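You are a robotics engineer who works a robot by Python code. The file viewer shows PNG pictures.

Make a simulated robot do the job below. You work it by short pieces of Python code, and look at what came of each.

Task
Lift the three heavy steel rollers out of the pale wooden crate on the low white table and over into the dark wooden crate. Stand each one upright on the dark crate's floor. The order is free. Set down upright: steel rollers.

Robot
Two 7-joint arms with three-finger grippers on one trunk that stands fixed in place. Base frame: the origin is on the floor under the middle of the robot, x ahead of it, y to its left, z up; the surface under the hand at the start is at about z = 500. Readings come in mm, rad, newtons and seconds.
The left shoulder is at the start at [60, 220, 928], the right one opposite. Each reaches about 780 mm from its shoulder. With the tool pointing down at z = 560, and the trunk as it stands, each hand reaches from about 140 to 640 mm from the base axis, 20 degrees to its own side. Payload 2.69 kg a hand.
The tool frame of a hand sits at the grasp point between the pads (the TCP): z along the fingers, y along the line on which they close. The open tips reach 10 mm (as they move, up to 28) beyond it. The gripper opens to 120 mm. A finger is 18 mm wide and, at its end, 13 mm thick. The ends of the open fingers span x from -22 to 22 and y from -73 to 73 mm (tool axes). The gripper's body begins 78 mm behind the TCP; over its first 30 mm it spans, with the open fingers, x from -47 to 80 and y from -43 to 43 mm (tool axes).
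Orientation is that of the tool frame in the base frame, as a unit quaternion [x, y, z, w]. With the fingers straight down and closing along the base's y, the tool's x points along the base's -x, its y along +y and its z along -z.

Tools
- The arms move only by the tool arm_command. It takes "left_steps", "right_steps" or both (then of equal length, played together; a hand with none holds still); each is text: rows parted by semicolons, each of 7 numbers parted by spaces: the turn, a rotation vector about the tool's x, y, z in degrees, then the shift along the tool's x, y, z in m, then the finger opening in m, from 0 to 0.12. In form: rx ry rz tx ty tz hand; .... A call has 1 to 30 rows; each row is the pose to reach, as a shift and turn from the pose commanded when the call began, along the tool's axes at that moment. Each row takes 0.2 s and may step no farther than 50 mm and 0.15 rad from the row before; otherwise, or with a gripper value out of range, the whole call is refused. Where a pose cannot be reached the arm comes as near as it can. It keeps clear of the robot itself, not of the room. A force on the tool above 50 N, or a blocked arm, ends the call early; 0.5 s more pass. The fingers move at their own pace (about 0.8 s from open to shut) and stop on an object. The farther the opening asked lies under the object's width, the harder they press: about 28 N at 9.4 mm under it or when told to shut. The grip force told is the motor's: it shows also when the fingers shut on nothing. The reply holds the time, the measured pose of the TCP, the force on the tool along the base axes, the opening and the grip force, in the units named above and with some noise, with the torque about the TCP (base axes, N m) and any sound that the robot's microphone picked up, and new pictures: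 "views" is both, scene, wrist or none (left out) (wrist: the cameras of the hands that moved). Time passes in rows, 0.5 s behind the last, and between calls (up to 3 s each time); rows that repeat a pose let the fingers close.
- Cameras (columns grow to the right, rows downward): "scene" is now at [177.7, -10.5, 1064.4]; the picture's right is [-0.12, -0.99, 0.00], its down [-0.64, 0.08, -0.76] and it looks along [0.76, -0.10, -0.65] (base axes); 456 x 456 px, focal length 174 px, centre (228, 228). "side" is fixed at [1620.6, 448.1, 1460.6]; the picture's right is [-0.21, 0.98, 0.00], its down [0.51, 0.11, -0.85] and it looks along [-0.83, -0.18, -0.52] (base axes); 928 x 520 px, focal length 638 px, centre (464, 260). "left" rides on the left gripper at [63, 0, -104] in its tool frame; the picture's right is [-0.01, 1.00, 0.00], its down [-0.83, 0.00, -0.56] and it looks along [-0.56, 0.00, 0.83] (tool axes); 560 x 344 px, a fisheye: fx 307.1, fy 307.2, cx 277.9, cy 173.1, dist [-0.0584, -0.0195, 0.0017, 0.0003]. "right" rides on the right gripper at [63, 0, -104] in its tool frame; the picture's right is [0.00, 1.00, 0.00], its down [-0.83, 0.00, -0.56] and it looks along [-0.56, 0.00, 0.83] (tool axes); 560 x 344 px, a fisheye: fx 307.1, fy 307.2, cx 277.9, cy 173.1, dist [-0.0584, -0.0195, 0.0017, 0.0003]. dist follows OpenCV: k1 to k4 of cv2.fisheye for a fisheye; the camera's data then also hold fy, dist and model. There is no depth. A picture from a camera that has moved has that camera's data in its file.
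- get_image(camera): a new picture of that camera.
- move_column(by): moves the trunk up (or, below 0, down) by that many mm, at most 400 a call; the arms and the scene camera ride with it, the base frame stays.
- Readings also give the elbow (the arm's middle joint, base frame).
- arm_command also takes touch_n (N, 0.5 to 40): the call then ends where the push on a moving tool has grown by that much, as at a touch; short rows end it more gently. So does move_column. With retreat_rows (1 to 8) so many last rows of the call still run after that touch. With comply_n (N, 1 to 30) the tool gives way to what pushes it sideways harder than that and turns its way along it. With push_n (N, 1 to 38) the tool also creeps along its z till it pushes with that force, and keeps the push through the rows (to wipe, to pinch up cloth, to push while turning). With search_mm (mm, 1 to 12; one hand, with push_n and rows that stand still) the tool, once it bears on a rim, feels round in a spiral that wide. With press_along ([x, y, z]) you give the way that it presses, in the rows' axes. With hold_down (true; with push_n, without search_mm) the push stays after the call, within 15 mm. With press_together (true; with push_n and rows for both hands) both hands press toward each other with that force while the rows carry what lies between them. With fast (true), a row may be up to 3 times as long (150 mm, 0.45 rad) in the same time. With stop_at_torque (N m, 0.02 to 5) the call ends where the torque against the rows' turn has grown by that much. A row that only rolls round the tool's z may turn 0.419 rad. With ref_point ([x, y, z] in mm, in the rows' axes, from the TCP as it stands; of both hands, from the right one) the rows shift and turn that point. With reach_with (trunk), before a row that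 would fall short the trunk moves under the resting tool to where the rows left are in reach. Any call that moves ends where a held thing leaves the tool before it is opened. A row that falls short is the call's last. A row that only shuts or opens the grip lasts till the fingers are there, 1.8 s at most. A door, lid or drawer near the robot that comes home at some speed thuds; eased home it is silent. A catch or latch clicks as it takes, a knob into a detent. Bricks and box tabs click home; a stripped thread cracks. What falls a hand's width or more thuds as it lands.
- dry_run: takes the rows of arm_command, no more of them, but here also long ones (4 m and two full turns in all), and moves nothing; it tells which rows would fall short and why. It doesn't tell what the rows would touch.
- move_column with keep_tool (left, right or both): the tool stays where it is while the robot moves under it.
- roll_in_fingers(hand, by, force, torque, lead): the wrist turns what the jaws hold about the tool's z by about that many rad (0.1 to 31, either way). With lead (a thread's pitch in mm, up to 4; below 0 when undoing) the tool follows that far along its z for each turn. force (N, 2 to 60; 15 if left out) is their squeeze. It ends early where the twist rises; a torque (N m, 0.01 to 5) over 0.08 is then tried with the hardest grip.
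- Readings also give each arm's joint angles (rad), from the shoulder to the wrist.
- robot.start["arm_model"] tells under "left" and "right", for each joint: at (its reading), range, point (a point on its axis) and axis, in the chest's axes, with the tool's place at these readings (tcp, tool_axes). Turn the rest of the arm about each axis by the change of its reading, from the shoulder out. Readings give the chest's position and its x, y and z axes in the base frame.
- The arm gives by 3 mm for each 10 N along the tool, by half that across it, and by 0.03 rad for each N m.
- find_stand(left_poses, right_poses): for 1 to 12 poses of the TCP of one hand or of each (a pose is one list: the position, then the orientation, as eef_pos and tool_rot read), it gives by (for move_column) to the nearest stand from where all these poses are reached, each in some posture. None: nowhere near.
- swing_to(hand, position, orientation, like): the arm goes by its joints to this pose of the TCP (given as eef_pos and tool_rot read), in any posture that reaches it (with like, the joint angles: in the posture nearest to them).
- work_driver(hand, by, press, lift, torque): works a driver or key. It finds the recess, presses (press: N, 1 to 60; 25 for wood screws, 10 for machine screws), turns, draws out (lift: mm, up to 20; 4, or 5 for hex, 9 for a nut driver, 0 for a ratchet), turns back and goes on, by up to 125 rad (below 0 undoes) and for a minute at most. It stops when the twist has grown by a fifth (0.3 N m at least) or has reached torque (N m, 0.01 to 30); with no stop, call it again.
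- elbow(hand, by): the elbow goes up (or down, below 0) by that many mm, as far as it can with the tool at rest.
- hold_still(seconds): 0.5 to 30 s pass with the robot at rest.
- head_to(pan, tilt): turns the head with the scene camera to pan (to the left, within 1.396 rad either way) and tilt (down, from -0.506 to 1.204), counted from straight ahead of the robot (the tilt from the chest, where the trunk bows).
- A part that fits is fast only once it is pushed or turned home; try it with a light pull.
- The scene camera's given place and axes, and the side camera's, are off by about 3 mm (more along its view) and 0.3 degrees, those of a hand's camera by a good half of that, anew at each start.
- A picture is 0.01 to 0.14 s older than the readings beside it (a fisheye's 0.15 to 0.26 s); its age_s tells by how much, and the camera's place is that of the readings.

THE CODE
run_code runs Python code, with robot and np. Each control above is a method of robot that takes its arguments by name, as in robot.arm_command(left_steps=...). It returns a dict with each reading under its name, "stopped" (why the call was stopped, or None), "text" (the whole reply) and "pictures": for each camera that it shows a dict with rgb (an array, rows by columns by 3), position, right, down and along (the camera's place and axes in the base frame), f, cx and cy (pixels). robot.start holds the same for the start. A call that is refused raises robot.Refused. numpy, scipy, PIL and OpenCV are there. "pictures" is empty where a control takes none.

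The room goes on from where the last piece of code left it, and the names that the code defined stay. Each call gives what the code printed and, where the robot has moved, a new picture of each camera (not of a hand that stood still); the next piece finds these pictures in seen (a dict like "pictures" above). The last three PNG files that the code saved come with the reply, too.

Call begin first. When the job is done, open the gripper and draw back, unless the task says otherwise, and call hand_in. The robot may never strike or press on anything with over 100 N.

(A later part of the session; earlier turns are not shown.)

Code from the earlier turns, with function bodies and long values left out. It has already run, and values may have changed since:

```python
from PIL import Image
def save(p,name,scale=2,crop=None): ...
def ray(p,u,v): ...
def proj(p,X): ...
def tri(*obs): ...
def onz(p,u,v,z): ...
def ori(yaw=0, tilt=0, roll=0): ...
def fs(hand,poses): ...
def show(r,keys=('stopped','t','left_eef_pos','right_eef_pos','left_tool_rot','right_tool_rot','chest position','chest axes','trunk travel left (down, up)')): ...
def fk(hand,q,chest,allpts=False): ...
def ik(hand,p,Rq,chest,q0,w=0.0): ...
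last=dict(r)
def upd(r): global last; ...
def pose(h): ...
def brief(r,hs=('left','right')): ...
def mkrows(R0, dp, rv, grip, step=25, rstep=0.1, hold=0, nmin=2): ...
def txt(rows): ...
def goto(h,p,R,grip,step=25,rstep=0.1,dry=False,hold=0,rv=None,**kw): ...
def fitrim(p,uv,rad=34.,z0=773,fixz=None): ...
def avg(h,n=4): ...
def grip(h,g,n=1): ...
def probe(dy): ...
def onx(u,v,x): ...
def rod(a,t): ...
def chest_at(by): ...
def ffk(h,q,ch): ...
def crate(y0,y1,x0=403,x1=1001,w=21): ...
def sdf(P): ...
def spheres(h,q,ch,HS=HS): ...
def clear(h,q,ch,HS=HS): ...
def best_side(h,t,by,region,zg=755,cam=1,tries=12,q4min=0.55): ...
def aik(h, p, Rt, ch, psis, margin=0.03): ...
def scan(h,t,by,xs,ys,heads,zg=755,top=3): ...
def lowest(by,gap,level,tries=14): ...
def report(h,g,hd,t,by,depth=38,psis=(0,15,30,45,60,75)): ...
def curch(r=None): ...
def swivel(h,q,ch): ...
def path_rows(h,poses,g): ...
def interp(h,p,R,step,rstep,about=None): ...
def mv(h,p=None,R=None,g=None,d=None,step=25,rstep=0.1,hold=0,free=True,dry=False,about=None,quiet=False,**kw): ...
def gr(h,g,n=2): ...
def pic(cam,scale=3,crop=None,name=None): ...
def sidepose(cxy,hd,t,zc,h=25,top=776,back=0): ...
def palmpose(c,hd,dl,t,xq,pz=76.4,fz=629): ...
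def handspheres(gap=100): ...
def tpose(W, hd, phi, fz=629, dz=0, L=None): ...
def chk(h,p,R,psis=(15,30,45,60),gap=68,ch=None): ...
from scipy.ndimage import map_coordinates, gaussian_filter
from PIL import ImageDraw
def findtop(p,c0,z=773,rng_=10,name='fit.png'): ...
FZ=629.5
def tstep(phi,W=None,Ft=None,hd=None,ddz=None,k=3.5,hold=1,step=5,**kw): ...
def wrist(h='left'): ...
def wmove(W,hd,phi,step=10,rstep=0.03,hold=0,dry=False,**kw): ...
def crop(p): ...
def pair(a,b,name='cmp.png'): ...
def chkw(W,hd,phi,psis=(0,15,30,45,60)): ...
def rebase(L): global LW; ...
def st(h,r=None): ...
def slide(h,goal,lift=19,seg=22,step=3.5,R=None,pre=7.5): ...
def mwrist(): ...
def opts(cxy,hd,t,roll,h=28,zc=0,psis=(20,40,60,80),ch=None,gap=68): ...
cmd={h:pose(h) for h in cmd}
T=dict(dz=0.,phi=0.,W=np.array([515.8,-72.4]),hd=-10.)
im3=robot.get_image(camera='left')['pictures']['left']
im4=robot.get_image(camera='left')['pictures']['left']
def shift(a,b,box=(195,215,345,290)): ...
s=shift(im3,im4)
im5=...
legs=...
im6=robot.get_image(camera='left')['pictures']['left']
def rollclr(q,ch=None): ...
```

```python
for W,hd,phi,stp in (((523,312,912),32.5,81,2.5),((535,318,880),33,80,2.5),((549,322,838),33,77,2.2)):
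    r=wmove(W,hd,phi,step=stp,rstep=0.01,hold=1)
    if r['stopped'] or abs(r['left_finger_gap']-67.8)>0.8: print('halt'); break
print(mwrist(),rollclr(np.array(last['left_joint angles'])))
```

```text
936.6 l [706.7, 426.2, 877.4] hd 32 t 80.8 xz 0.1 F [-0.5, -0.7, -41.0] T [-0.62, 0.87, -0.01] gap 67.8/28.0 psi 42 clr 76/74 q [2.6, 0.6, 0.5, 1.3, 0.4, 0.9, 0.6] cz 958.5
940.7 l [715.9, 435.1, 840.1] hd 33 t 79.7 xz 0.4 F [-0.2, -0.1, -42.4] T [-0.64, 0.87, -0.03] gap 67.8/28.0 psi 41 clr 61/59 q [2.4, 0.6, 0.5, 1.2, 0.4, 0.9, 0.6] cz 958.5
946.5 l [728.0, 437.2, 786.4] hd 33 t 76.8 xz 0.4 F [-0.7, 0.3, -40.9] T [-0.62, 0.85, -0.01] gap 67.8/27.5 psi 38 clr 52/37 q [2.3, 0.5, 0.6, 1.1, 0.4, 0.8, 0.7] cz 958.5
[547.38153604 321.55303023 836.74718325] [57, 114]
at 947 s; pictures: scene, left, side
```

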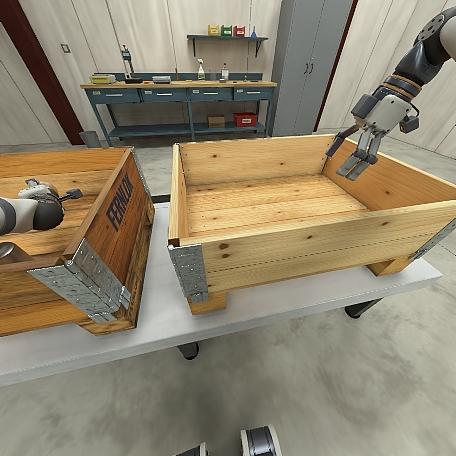

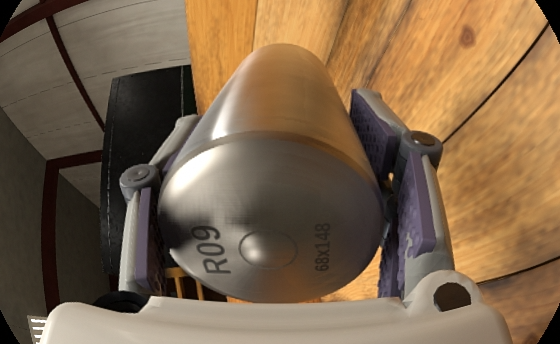

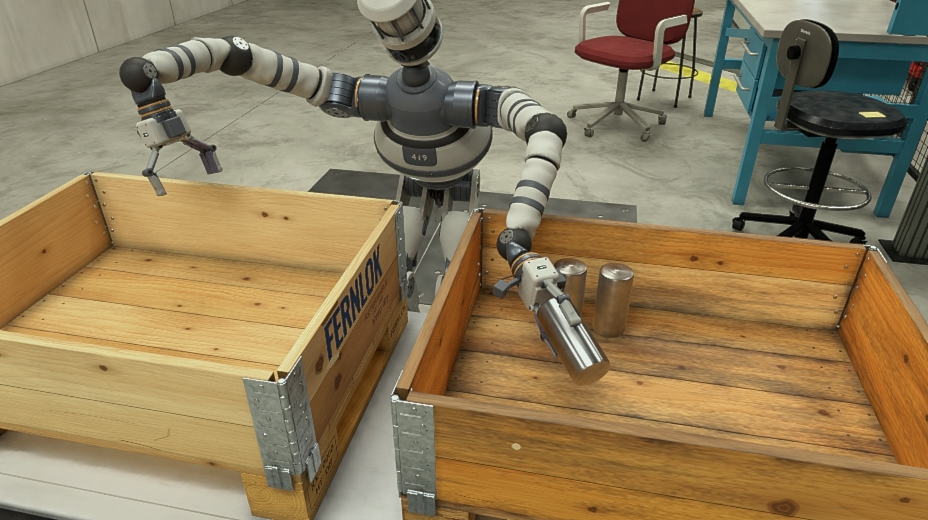

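```python
r=wmove((551,322,813),33,71.5,step=2.0,rstep=0.01,hold=1)
if not r['stopped']: r=wmove((551,322,812),33,65.5,step=2.0,rstep=0.006,hold=1)
phi=65.5;z=812
while not r['stopped'] and r['left_contact_force'][2]<-30 and phi>58:
    phi-=0.5; z-=0.3
    r=wmove((551,322,z),33,phi,step=1,rstep=0.004,hold=2)
print(phi,z,mwrist())
im7=robot.get_image(camera='left')['pictures']['left']; pair(im6,im7)
```

```text
952.1 l [726.9, 433.6, 742.7] hd 33 t 71.2 xz 0.4 F [0.2, -0.2, -41.4] T [-0.61, 0.82, 0.01] gap 67.8/27.6 psi 37 clr 53/21 q [2.2, 0.5, 0.6, 1.0, 0.5, 0.7, 0.6] cz 958.5
956.3 l [718.6, 429.5, 720.3] hd 33 t 65.5 xz 0.1 F [0.3, -0.5, -40.7] T [-0.55, 0.73, 0.03] gap 67.8/28.0 psi 37 clr 35/20 q [2.2, 0.5, 0.6, 1.0, 0.6, 0.7, 0.5] cz 958.5
957.8 l [716.9, 429.0, 718.3] hd 33 t 65.0 xz 0.1 F [0.2, -0.9, -40.7] T [-0.59, 0.73, -0.03] gap 67.8/27.4 psi 37 clr 33/20 q [2.2, 0.5, 0.6, 1.0, 0.6, 0.7, 0.5] cz 958.5
959.4 l [717.6, 428.0, 716.0] hd 33 t 64.7 xz 0.0 F [-0.1, 0.6, -41.8] T [-0.61, 0.8, -0.01] gap 67.8/27.9 psi 37 clr 31/19 q [2.2, 0.5, 0.6, 1.0, 0.6, 0.7, 0.5] cz 958.5
961.0 l [715.6, 426.5, 714.3] hd 33 t 64.1 xz 0.0 F [0.4, 0.2, -40.7] T [-0.53, 0.72, 0.0] gap 67.8/27.7 psi 37 clr 29/19 q [2.2, 0.5, 0.6, 1.0, 0.7, 0.7, 0.5] cz 958.5
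962.7 l [715.7, 425.4, 711.3] hd 33 t 63.6 xz 0.1 F [1.0, 0.2, -40.6] T [-0.56, 0.74, -0.02] gap 67.8/28.0 psi 37 clr 26/19 q [2.2, 0.5, 0.6, 1.0, 0.7, 0.7, 0.5] cz 958.5
964.2 l [715.4, 427.3, 710.9] hd 33 t 63.1 xz 0.1 F [-0.6, 0.1, -41.5] T [-0.57, 0.73, 0.01] gap 67.8/28.1 psi 37 clr 26/19 q [2.2, 0.5, 0.6, 1.0, 0.7, 0.7, 0.5] cz 958.5
965.7 l [714.2, 426.5, 710.0] hd 33 t 62.8 xz 0.3 F [-0.3, -0.2, -38.0] T [-0.45, 0.63, 0.05] gap 67.5/27.8 psi 37 clr 24/19 q [2.2, 0.5, 0.6, 1.0, 0.7, 0.7, 0.5] cz 958.5
967.2 l [711.5, 425.4, 709.4] hd 33 t 63.0 xz 0.3 F [-0.9, -0.7, -36.0] T [-0.38, 0.49, 0.05] gap 67.1/27.3 psi 37 clr 24/18 q [2.2, 0.5, 0.6, 1.0, 0.7, 0.7, 0.5] cz 958.6
968.7 l [711.6, 425.3, 709.5] hd 33 t 62.8 xz 0.3 F [0.6, -0.2, -32.9] T [-0.32, 0.27, -0.09] gap 67.1/27.2 psi 37 clr 24/18 q [2.2, 0.5, 0.6, 1.0, 0.7, 0.7, 0.5] cz 958.6
970.2 l [711.1, 425.2, 709.2] hd 33 t 63.0 xz 0.4 F [1.4, -0.2, -30.7] T [-0.06, 0.0, 0.01] gap 67.1/27.2 psi 37 clr 25/18 q [2.2, 0.5, 0.6, 1.0, 0.7, 0.7, 0.5] cz 959.1
971.7 l [712.1, 424.7, 707.8] hd 33 t 62.9 xz 0.3 F [1.6, -0.3, -28.0] T [-0.01, -0.15, -0.06] gap 67.1/27.3 psi 37 clr 25/18 q [2.2, 0.5, 0.6, 1.0, 0.7, 0.7, 0.5] cz 959.1
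60.5 809.0000000000005 [547.69813254 317.79385798 808.17525977]
at 972 s; pictures: scene, left, side, cmp.png
```

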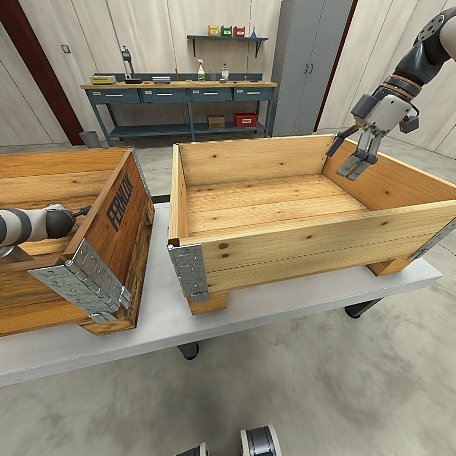

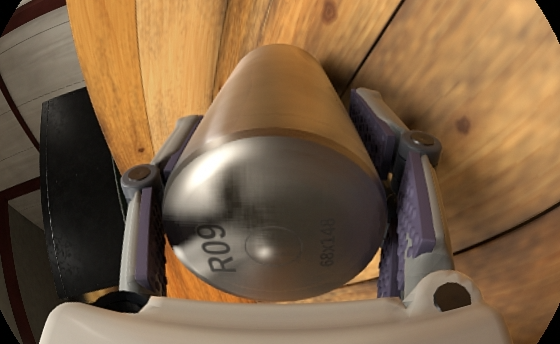

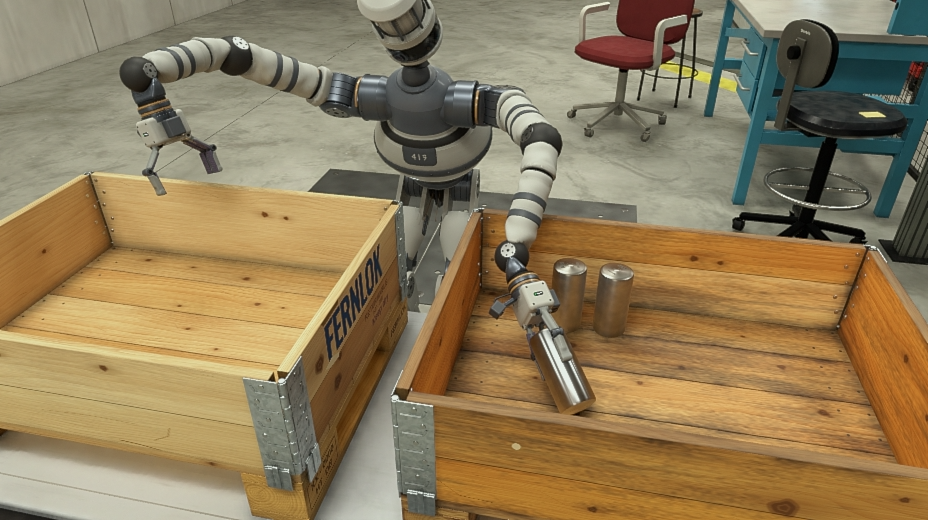

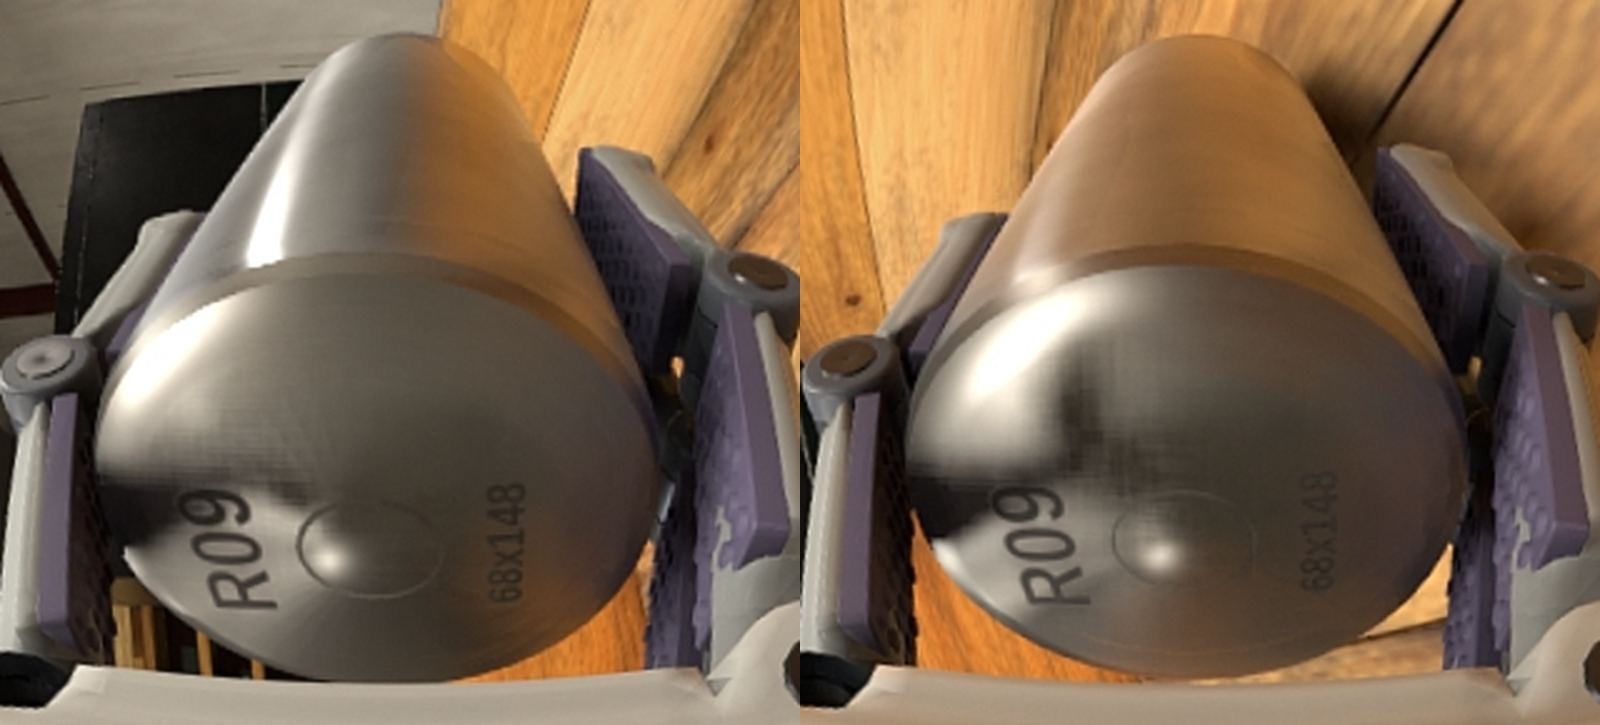

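```python
LW=101.
T['phi']=60.5;T['hd']=33.;T['W']=wrist()[:2]; T['dz']=cmd['left'][0][2]-tpose(T['W'],33,60.5,FZ,0)[0][2]; print(T)
ok=True
for phi in (58,55,52,48,44,40,36,32):
    r=tstep(phi,Ft=np.interp(phi,[30,45,60],[16,20,23]))
    if r['stopped'] or np.linalg.norm(r['left_contact_force'][:2])>14: print('halt'); ok=False; break
im8=robot.get_image(camera='left')['pictures']['left']; pair(im7,im8)
```

```text
{'dz': np.float64(-7.437427827260308), 'phi': 60.5, 'W': array([551., 322.]), 'hd': 33.0}
phi 58 dz -9.0 | 973.0 l [709.2, 422.6, 708.7] hd 33 t 61.0 xz 0.2 F [3.6, 2.8, -27.5] T [0.18, -0.27, 0.08] gap 67.1/27.1 psi 38 clr 26/23 q [2.2, 0.5, 0.6, 1.0, 0.7, 0.7, 0.4] cz 959.1
phi 55 dz -10.6 | 974.4 l [704.4, 420.4, 713.4] hd 33 t 58.0 xz 0.3 F [2.2, 2.7, -25.4] T [0.21, -0.51, 0.02] gap 67.1/27.5 psi 38 clr 30/32 q [2.3, 0.5, 0.6, 1.1, 0.8, 0.7, 0.4] cz 959.1
phi 52 dz -11.7 | 975.7 l [699.3, 416.6, 716.4] hd 33 t 55.5 xz 0.3 F [4.2, 3.6, -23.4] T [0.28, -0.55, 0.03] gap 67.1/27.6 psi 39 clr 34/40 q [2.3, 0.5, 0.6, 1.1, 0.9, 0.7, 0.3] cz 959.1
phi 48 dz -12.5 | 977.2 l [692.3, 411.5, 720.9] hd 33 t 51.9 xz 0.4 F [5.9, 3.9, -20.5] T [0.5, -0.87, 0.07] gap 67.1/28.2 psi 39 clr 37/49 q [2.3, 0.5, 0.6, 1.1, 1.0, 0.7, 0.2] cz 958.8
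phi 44 dz -12.7 | 979.0 l [682.4, 404.9, 724.9] hd 33 t 48.6 xz 0.4 F [5.9, 3.6, -20.0] T [0.49, -1.04, 0.0] gap 67.1/27.7 psi 41 clr 42/52 q [2.4, 0.5, 0.6, 1.2, 1.1, 0.7, 0.1] cz 958.8
phi 40 dz -13.1 | 980.5 l [672.4, 399.0, 729.4] hd 33 t 44.8 xz 0.6 F [6.7, 3.8, -16.5] T [0.56, -0.95, 0.09] gap 67.1/27.3 psi 42 clr 42/61 q [2.4, 0.6, 0.6, 1.2, 1.3, 0.7, -0.0] cz 958.8
phi 36 dz -12.8 | 982.3 l [662.5, 391.6, 732.9] hd 33 t 40.0 xz 0.4 F [5.2, 3.9, -15.8] T [0.35, -0.92, 0.06] gap 67.1/27.8 psi 45 clr 39/71 q [2.4, 0.6, 0.6, 1.2, 1.4, 0.7, -0.2] cz 958.8
phi 32 dz -12.6 | 983.8 l [651.0, 385.4, 736.2] hd 33 t 36.0 xz 0.7 F [3.9, 2.5, -14.6] T [0.3, -0.76, 0.05] gap 67.1/27.6 psi 47 clr 37/81 q [2.5, 0.6, 0.7, 1.2, 1.5, 0.8, -0.3] cz 958.8
at 984 s; pictures: scene, left, side, cmp.png
```

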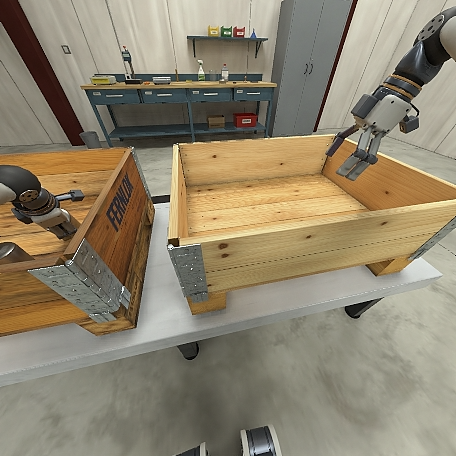

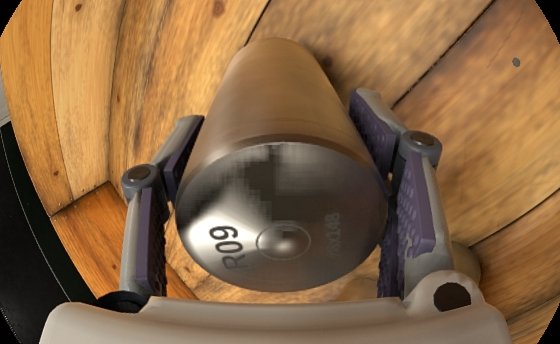

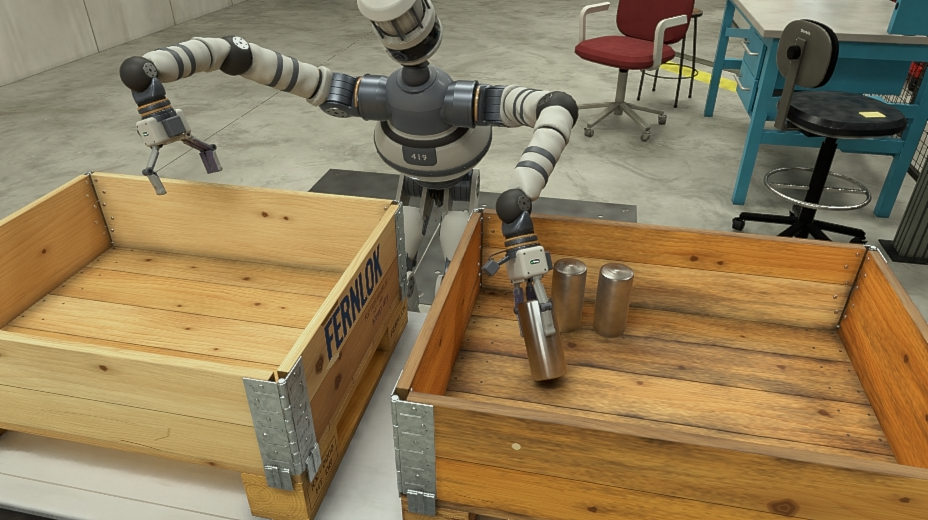

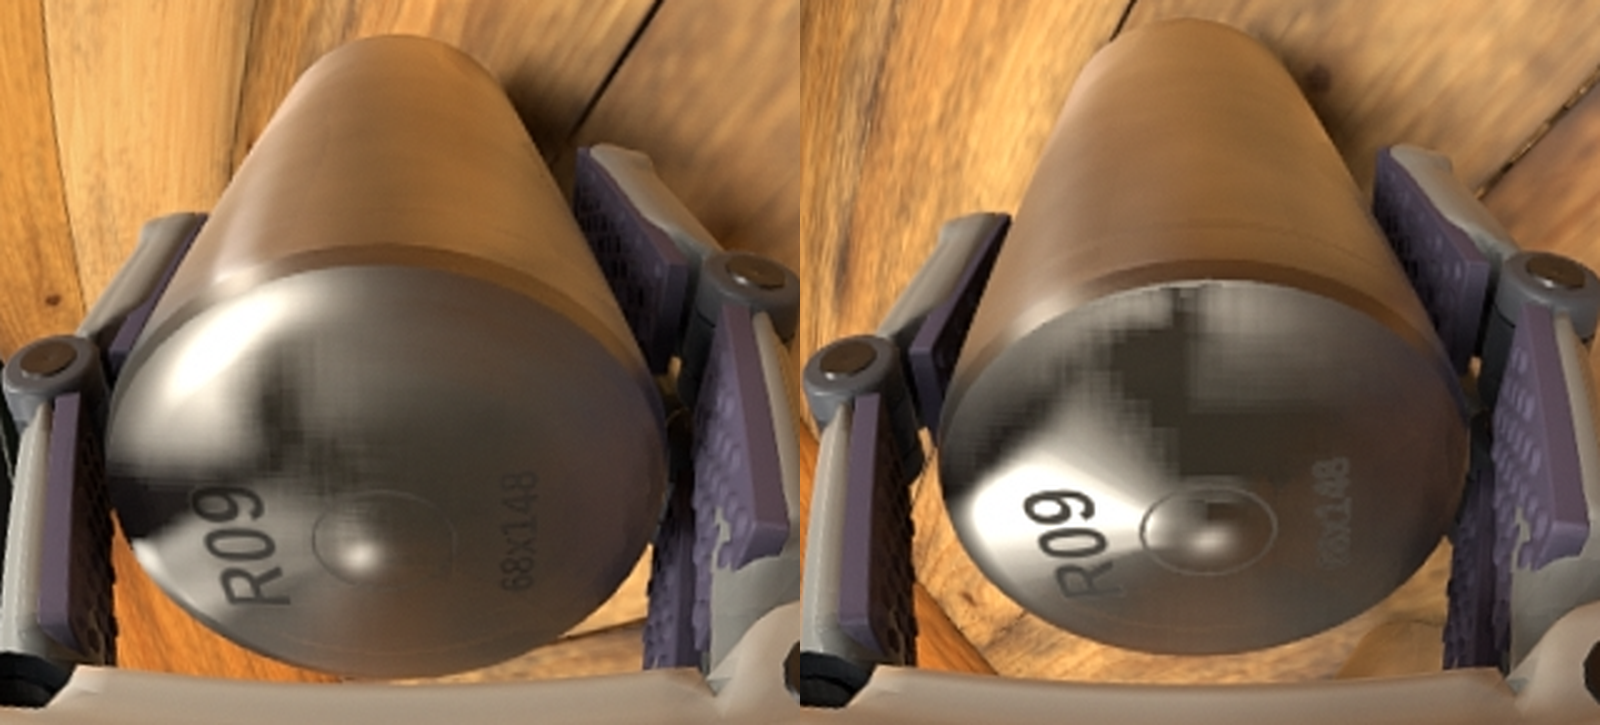

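```python
W0=T['W'].copy(); W1=np.array([573.,343.])
for phi in (28,24,20,16,12,8,4,1,-1.5):
    r=tstep(phi,W=W0+(W1-W0)*min(1,(32-phi)/32),Ft=14.5)
    if r['stopped'] or np.linalg.norm(r['left_contact_force'][:2])>14: print('halt'); ok=False; break
print(rollclr(np.array(last['left_joint angles'])))
```

```text
phi 28 dz -12.6 | 985.2 l [644.2, 381.3, 738.6] hd 33 t 32.4 xz 0.4 F [5.4, 4.7, -12.1] T [0.38, -0.77, 0.04] gap 67.1/27.5 psi 49 clr 35/89 q [2.5, 0.6, 0.7, 1.2, 1.6, 0.8, -0.3] cz 958.8
phi 24 dz -11.9 | 987.0 l [635.0, 376.5, 741.1] hd 33 t 28.7 xz 0.3 F [6.4, 4.1, -9.3] T [0.7, -0.97, -0.06] gap 67.1/27.6 psi 51 clr 34/97 q [2.5, 0.6, 0.7, 1.2, 1.7, 0.9, -0.4] cz 958.8
phi 20 dz -10.4 | 988.6 l [626.1, 371.0, 742.1] hd 33 t 24.4 xz -0.1 F [6.5, 5.0, -11.2] T [0.44, -0.63, -0.08] gap 67.1/27.4 psi 52 clr 35/106 q [2.5, 0.6, 0.8, 1.1, 1.7, 1.0, -0.5] cz 958.7
phi 16 dz -9.5 | 990.2 l [617.6, 367.9, 743.9] hd 33 t 20.8 xz 0.1 F [8.2, 4.5, -11.8] T [0.68, -0.88, -0.09] gap 67.1/27.0 psi 54 clr 36/112 q [2.5, 0.6, 0.8, 1.1, 1.8, 1.0, -0.6] cz 958.7
phi 12 dz -8.7 | 991.8 l [608.0, 360.4, 743.7] hd 33 t 16.0 xz 0.1 F [7.8, 6.3, -10.2] T [0.55, -0.53, -0.09] gap 67.1/27.0 psi 55 clr 37/117 q [2.4, 0.6, 0.8, 1.1, 1.9, 1.1, -0.6] cz 958.8
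phi 8 dz -7.5 | 993.3 l [598.7, 355.5, 745.8] hd 34 t 11.8 xz -0.1 F [8.0, 4.8, -9.7] T [0.48, -0.5, -0.08] gap 67.1/26.8 psi 56 clr 38/119 q [2.4, 0.6, 0.8, 1.0, 1.9, 1.2, -0.7] cz 958.8
phi 4 dz -6.1 | 994.8 l [586.5, 349.6, 743.4] hd 33 t 7.6 xz 0.1 F [6.0, 4.0, -12.5] T [0.17, -0.19, -0.02] gap 67.0/26.8 psi 57 clr 36/119 q [2.4, 0.6, 0.9, 1.0, 2.0, 1.2, -0.7] cz 958.8
phi 1 dz -5.5 | 996.1 l [579.0, 345.6, 742.9] hd 34 t 4.3 xz -0.1 F [5.9, 5.0, -10.2] T [-0.05, -0.04, 0.03] gap 67.0/26.9 psi 58 clr 35/119 q [2.4, 0.6, 0.9, 1.0, 2.0, 1.3, -0.8] cz 958.8
phi -1.5 dz -4.3 | 997.5 l [570.0, 341.6, 741.6] hd 30 t 1.1 xz 0.1 F [6.5, 3.1, -11.4] T [-0.18, 0.05, -0.01] gap 67.0/26.7 psi 59 clr 34/118 q [2.4, 0.6, 0.9, 1.0, 2.1, 1.3, -0.8] cz 958.8
[54, 123]
at 997 s; pictures: scene, left, side
```

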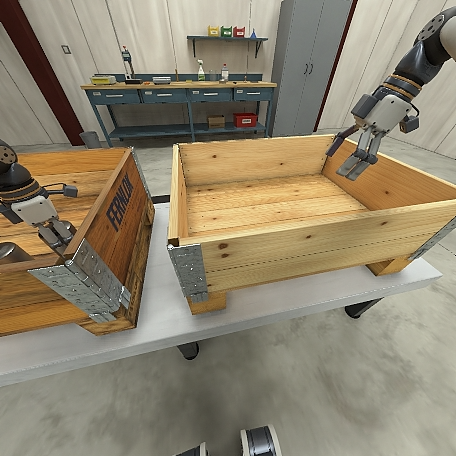

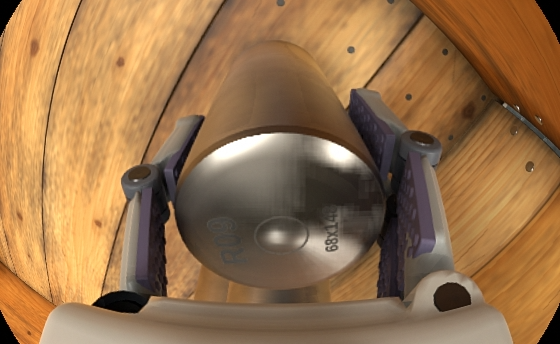

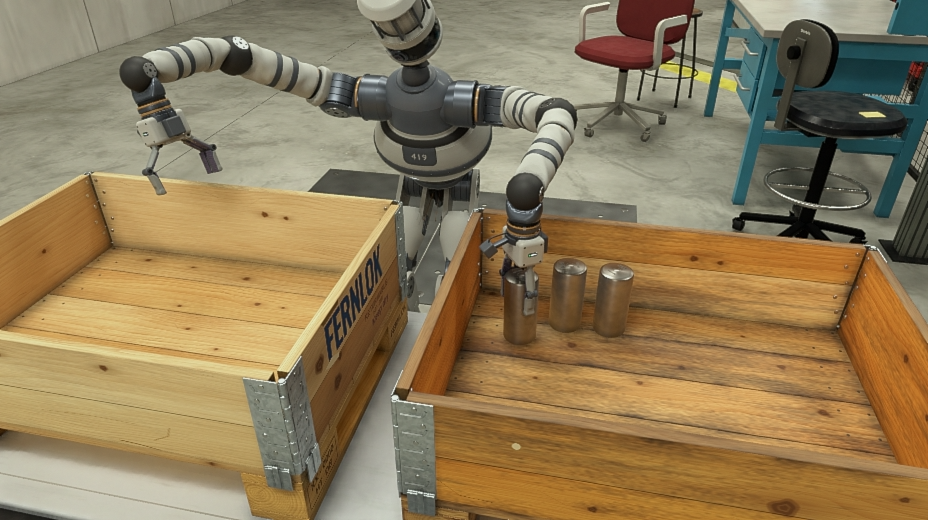

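```python
mv('left',d=(1.6,0.9,-3.5),step=1.5,hold=2,free=False)
gr('left',0.075); gr('left',0.09)
mv('left',d=(0,0,5),step=3)
mv('left',d=(0,0,45),step=8,touch_n=8)
mv('left',d=(0,0,35),step=10,hold=1)
p=robot.get_image(camera='left')['pictures']['left']; cR09=findtop(p,(570,342),z=774)
```

```text
998.9 l [571.4, 340.5, 741.6] hd 25 t 0.6 xz 0.1 F [5.0, 3.7, -4.5] T [-0.27, 0.27, -0.02] gap 67.0/26.8 psi 58 clr 34/117 q [2.4, 0.6, 0.9, 0.9, 2.1, 1.3, -0.8] cz 958.8
1001.1 l [571.3, 341.2, 747.2] hd 31 t 2.3 xz 0.1 F [-0.3, -0.4, 0.5] T [0.0, 0.01, 0.01] gap 74.4/0.1 psi 59 clr 37/122 q [2.4, 0.6, 0.9, 1.0, 2.0, 1.3, -0.8] cz 958.7
  >> left hand out of reach, approached as far as the arm can: row 1 (row 1: the arm can't take that pose from this posture; short by 0.0 mm and 0.052 rad)
1002.1 l [571.2, 341.2, 746.8] hd 31 t 2.3 xz 0.1 F [-0.1, 0.3, -0.7] T [-0.02, 0.0, -0.04] gap 89.4/0.0 psi 58 clr 37/122 q [2.4, 0.6, 0.9, 1.0, 2.0, 1.3, -0.8] cz 958.7
1003.1 l [569.7, 338.7, 733.9] hd 33 t 2.4 xz 0.0 F [-0.3, -0.3, 0.5] T [0.01, -0.02, -0.02] gap 89.4/0.0 psi 58 clr 27/112 q [2.4, 0.6, 0.9, 1.0, 2.0, 1.3, -0.7] cz 958.7
1005.5 l [570.7, 340.1, 778.2] hd 31 t 2.3 xz 0.1 F [0.2, 0.6, 0.4] T [0.01, 0.0, 0.01] gap 89.4/0.0 psi 60 clr 51/145 q [2.5, 0.6, 0.9, 1.0, 2.1, 1.4, -0.8] cz 958.7
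1007.0 l [571.6, 339.0, 813.4] hd 31 t 2.3 xz 0.1 F [-0.6, 0.7, -0.4] T [0.0, 0.0, 0.01] gap 89.4/0.1 psi 61 clr 51/171 q [2.5, 0.6, 0.9, 0.9, 2.1, 1.5, -0.8] cz 958.7
top [572.5 350.3] 0.248
at 1007 s; pictures: scene, left, side, fit.png
```

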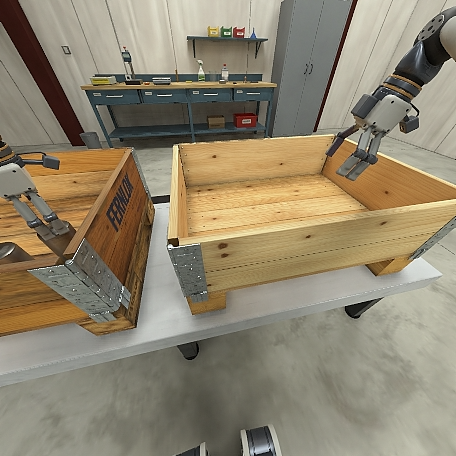

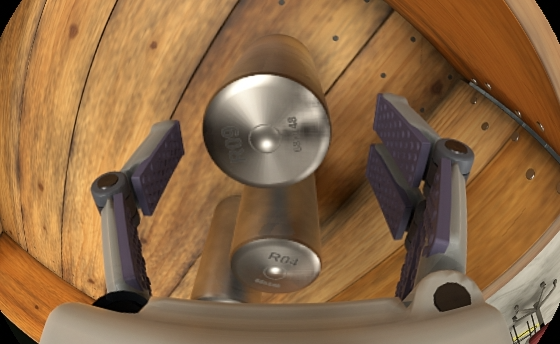

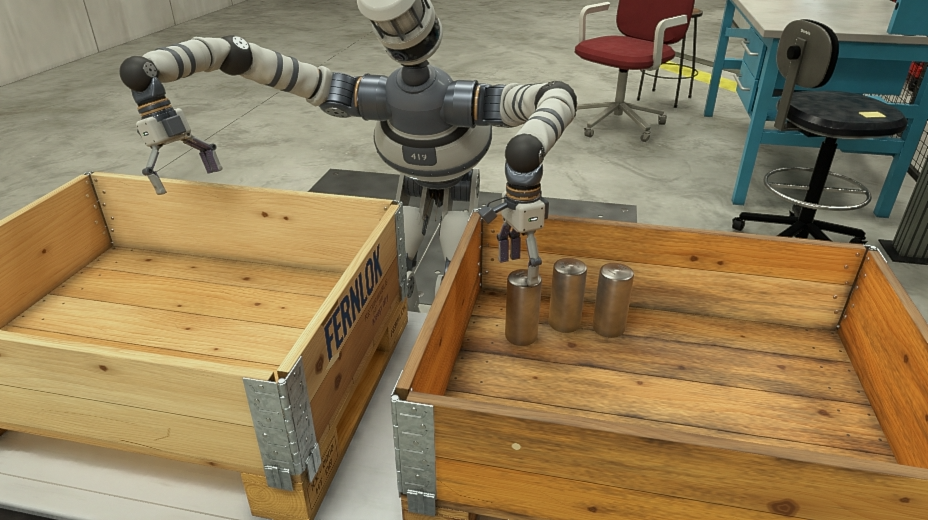

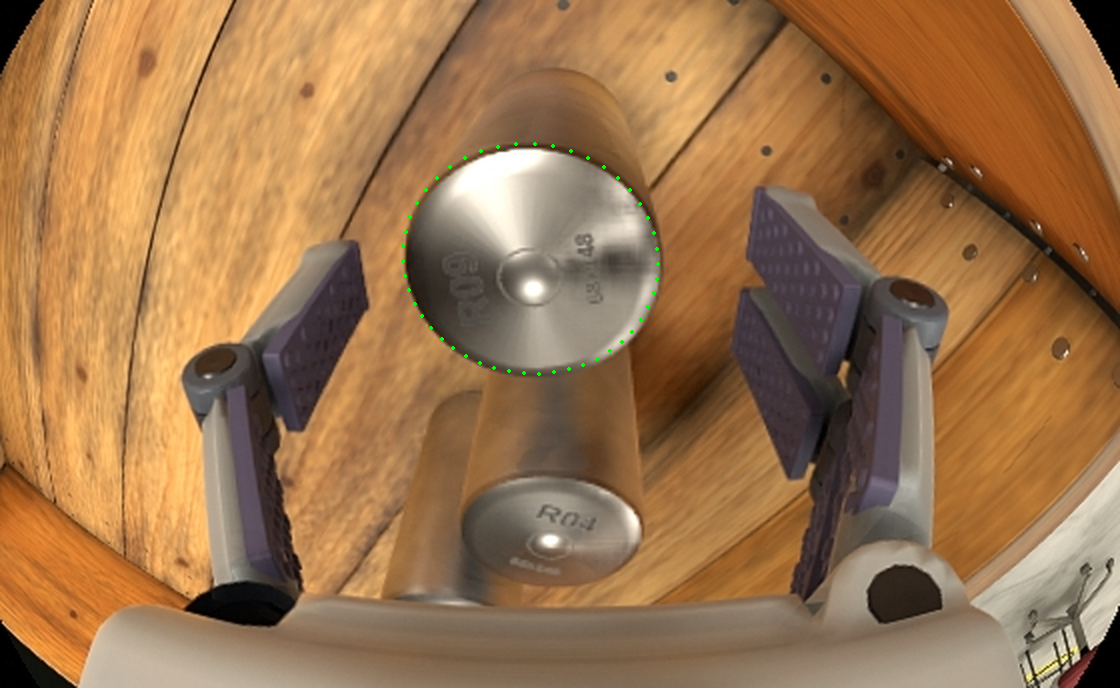

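```python
mv('left',(572,338,880),ori(30,12,-90),step=15)
mv('left',(590,330,980),ori(20,40,-90),g=0.12)
mv('right',(500,-360,970),ori(60,25,0),g=0.12)
r=upd(robot.hold_still(seconds=3)); st('left'); st('right')
r=robot.head_to(pan=0.6,tilt=0.6); save(r['pictures']['scene'],'scene_dark.png',2,None)
ps=robot.get_image(camera='side')['pictures']['side']
im=Image.fromarray(ps['rgb']).resize((928*4,520*4),Image.LANCZOS); d=ImageDraw.Draw(im)
for cx,cy in ((572.5,349),(509,430),(510,524)):
    for z in (630,777):
        for a in np.linspace(0,2*np.pi,24,endpoint=False):
            u_,v_=np.array(proj(ps,(cx+34*np.cos(a),cy+34*np.sin(a),z)))*4+1.5; d.ellipse((u_-1.5,v_-1.5,u_+1.5,v_+1.5),fill=(0,255,0))
im.crop((440*4,220*4,700*4,390*4)).save('final.png')
s0=robot.start['pictures']['side']['rgb']
both=Image.new('RGB',(928,1040)); both.paste(Image.fromarray(s0),(0,0)); both.paste(Image.fromarray(ps['rgb']),(0,520)); both.save('startend.png')
```

```text
1008.9 l [570.5, 338.9, 880.7] hd 30 t 11.6 xz -0.1 F [-0.5, 0.3, 0.2] T [0.01, 0.01, 0.04] gap 89.4/0.1 psi 63 clr 64/220 q [2.7, 0.6, 0.9, 1.1, 2.0, 1.4, -0.7] cz 958.7
1010.9 l [590.0, 328.7, 980.8] hd 20 t 39.9 xz -0.0 F [-0.1, -0.1, -0.8] T [-0.03, -0.04, -0.02] gap 119.6/0.0 psi 78 clr 105/252 q [2.8, 0.8, 1.2, 1.5, 1.5, 1.4, -0.6] cz 959.4
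1012.4 r [498.6, -360.9, 968.9] hd 60 t 25.0 xz -25.0 F [0.6, -0.5, 0.1] T [0.04, 0.04, 0.0] gap 119.8/0.1 psi 76 clr 108/272 q [3.0, 0.9, 0.8, 1.1, -0.8, -1.6, -0.9] cz 957.4
1015.4 l [589.5, 328.5, 980.6] hd 20 t 40.1 xz 0.0 F [0.2, -1.0, 0.5] T [-0.02, -0.02, 0.0] gap 119.6/0.1 psi 78 clr 105/252 q [2.8, 0.8, 1.2, 1.5, 1.5, 1.4, -0.6] cz 957.4
1015.4 r [498.8, -360.7, 968.7] hd 60 t 25.0 xz -25.0 F [0.9, 0.8, -0.6] T [0.01, 0.02, 0.01] gap 119.8/0.1 psi 76 clr 108/272 q [3.0, 0.9, 0.8, 1.1, -0.8, -1.6, -0.9] cz 957.4
at 1017 s; pictures: scene, right, left, side, scene_dark.png, final.png, startend.png
```

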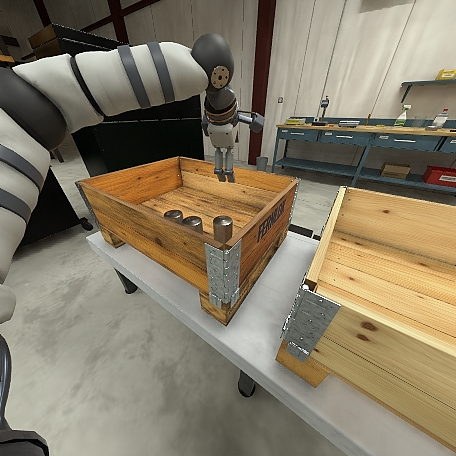

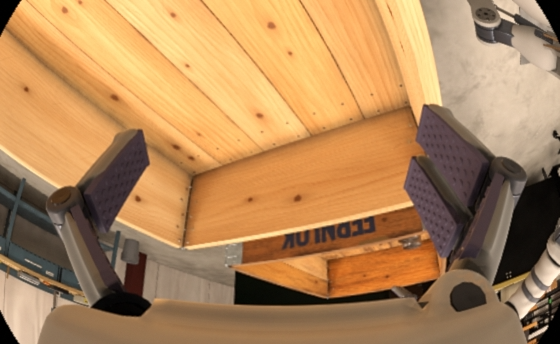

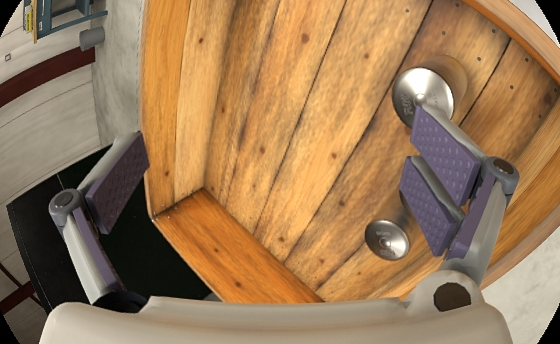

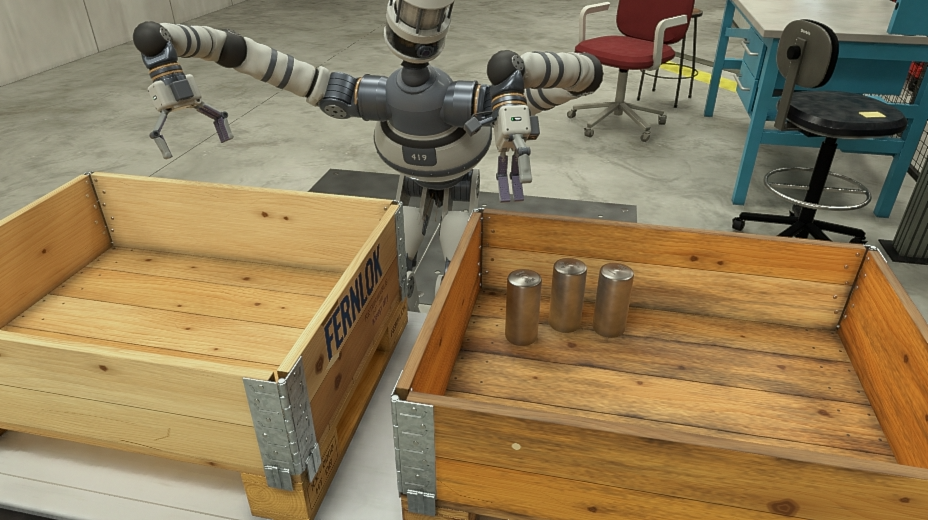

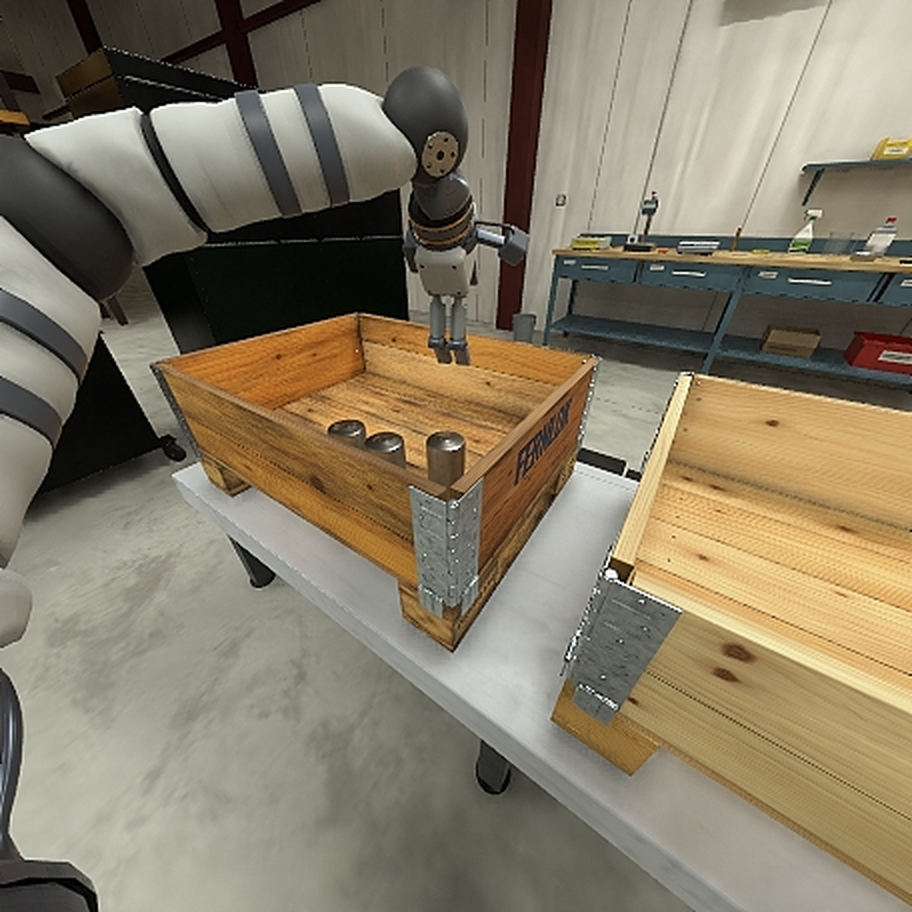

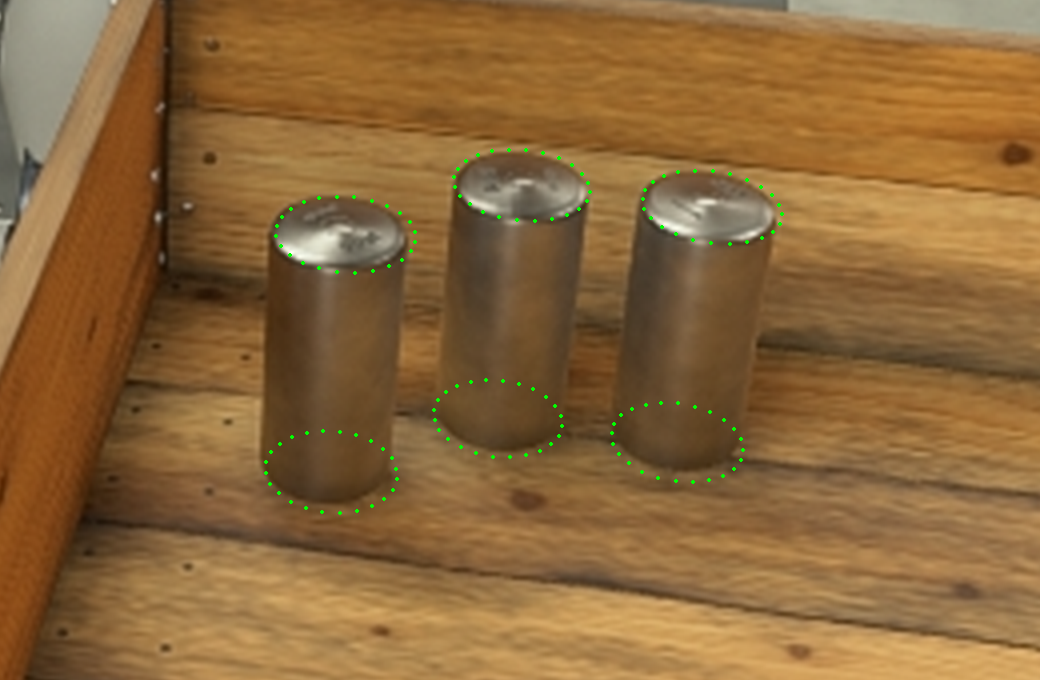

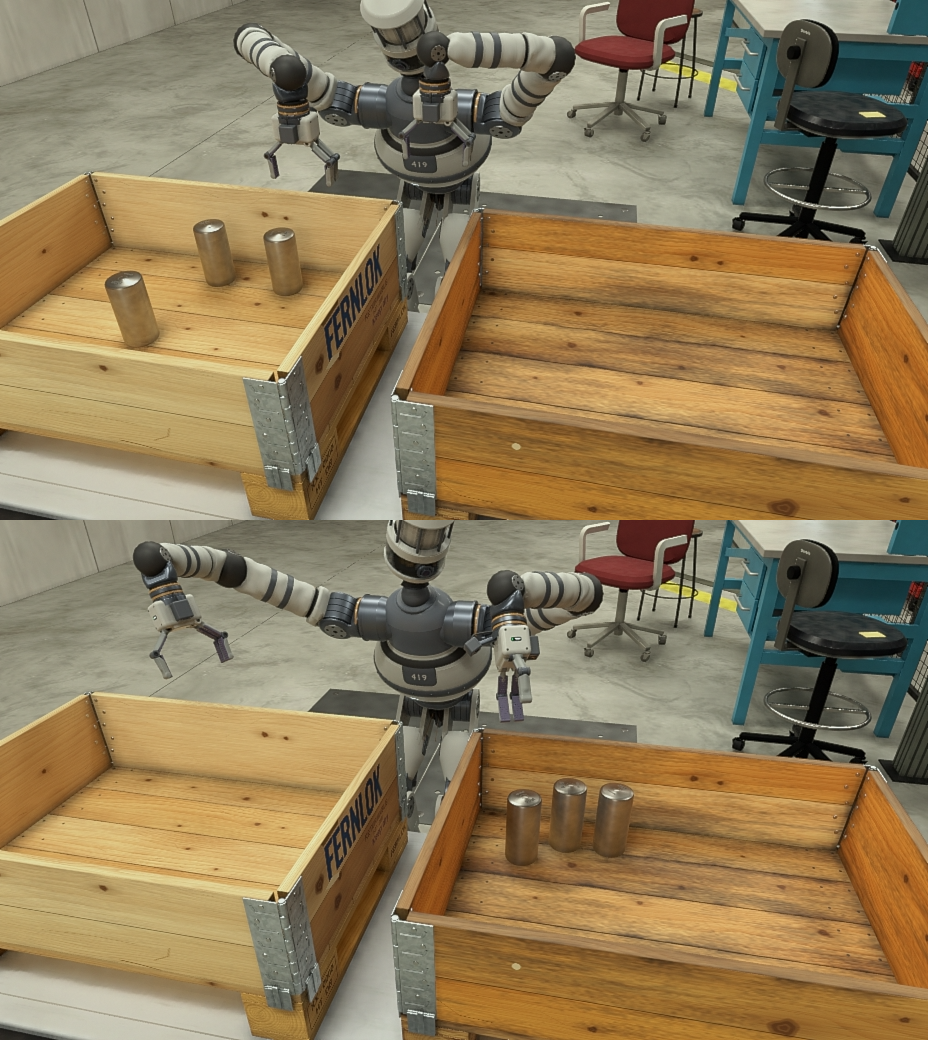

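Request:
hand_in()

```text
Handed in.
```

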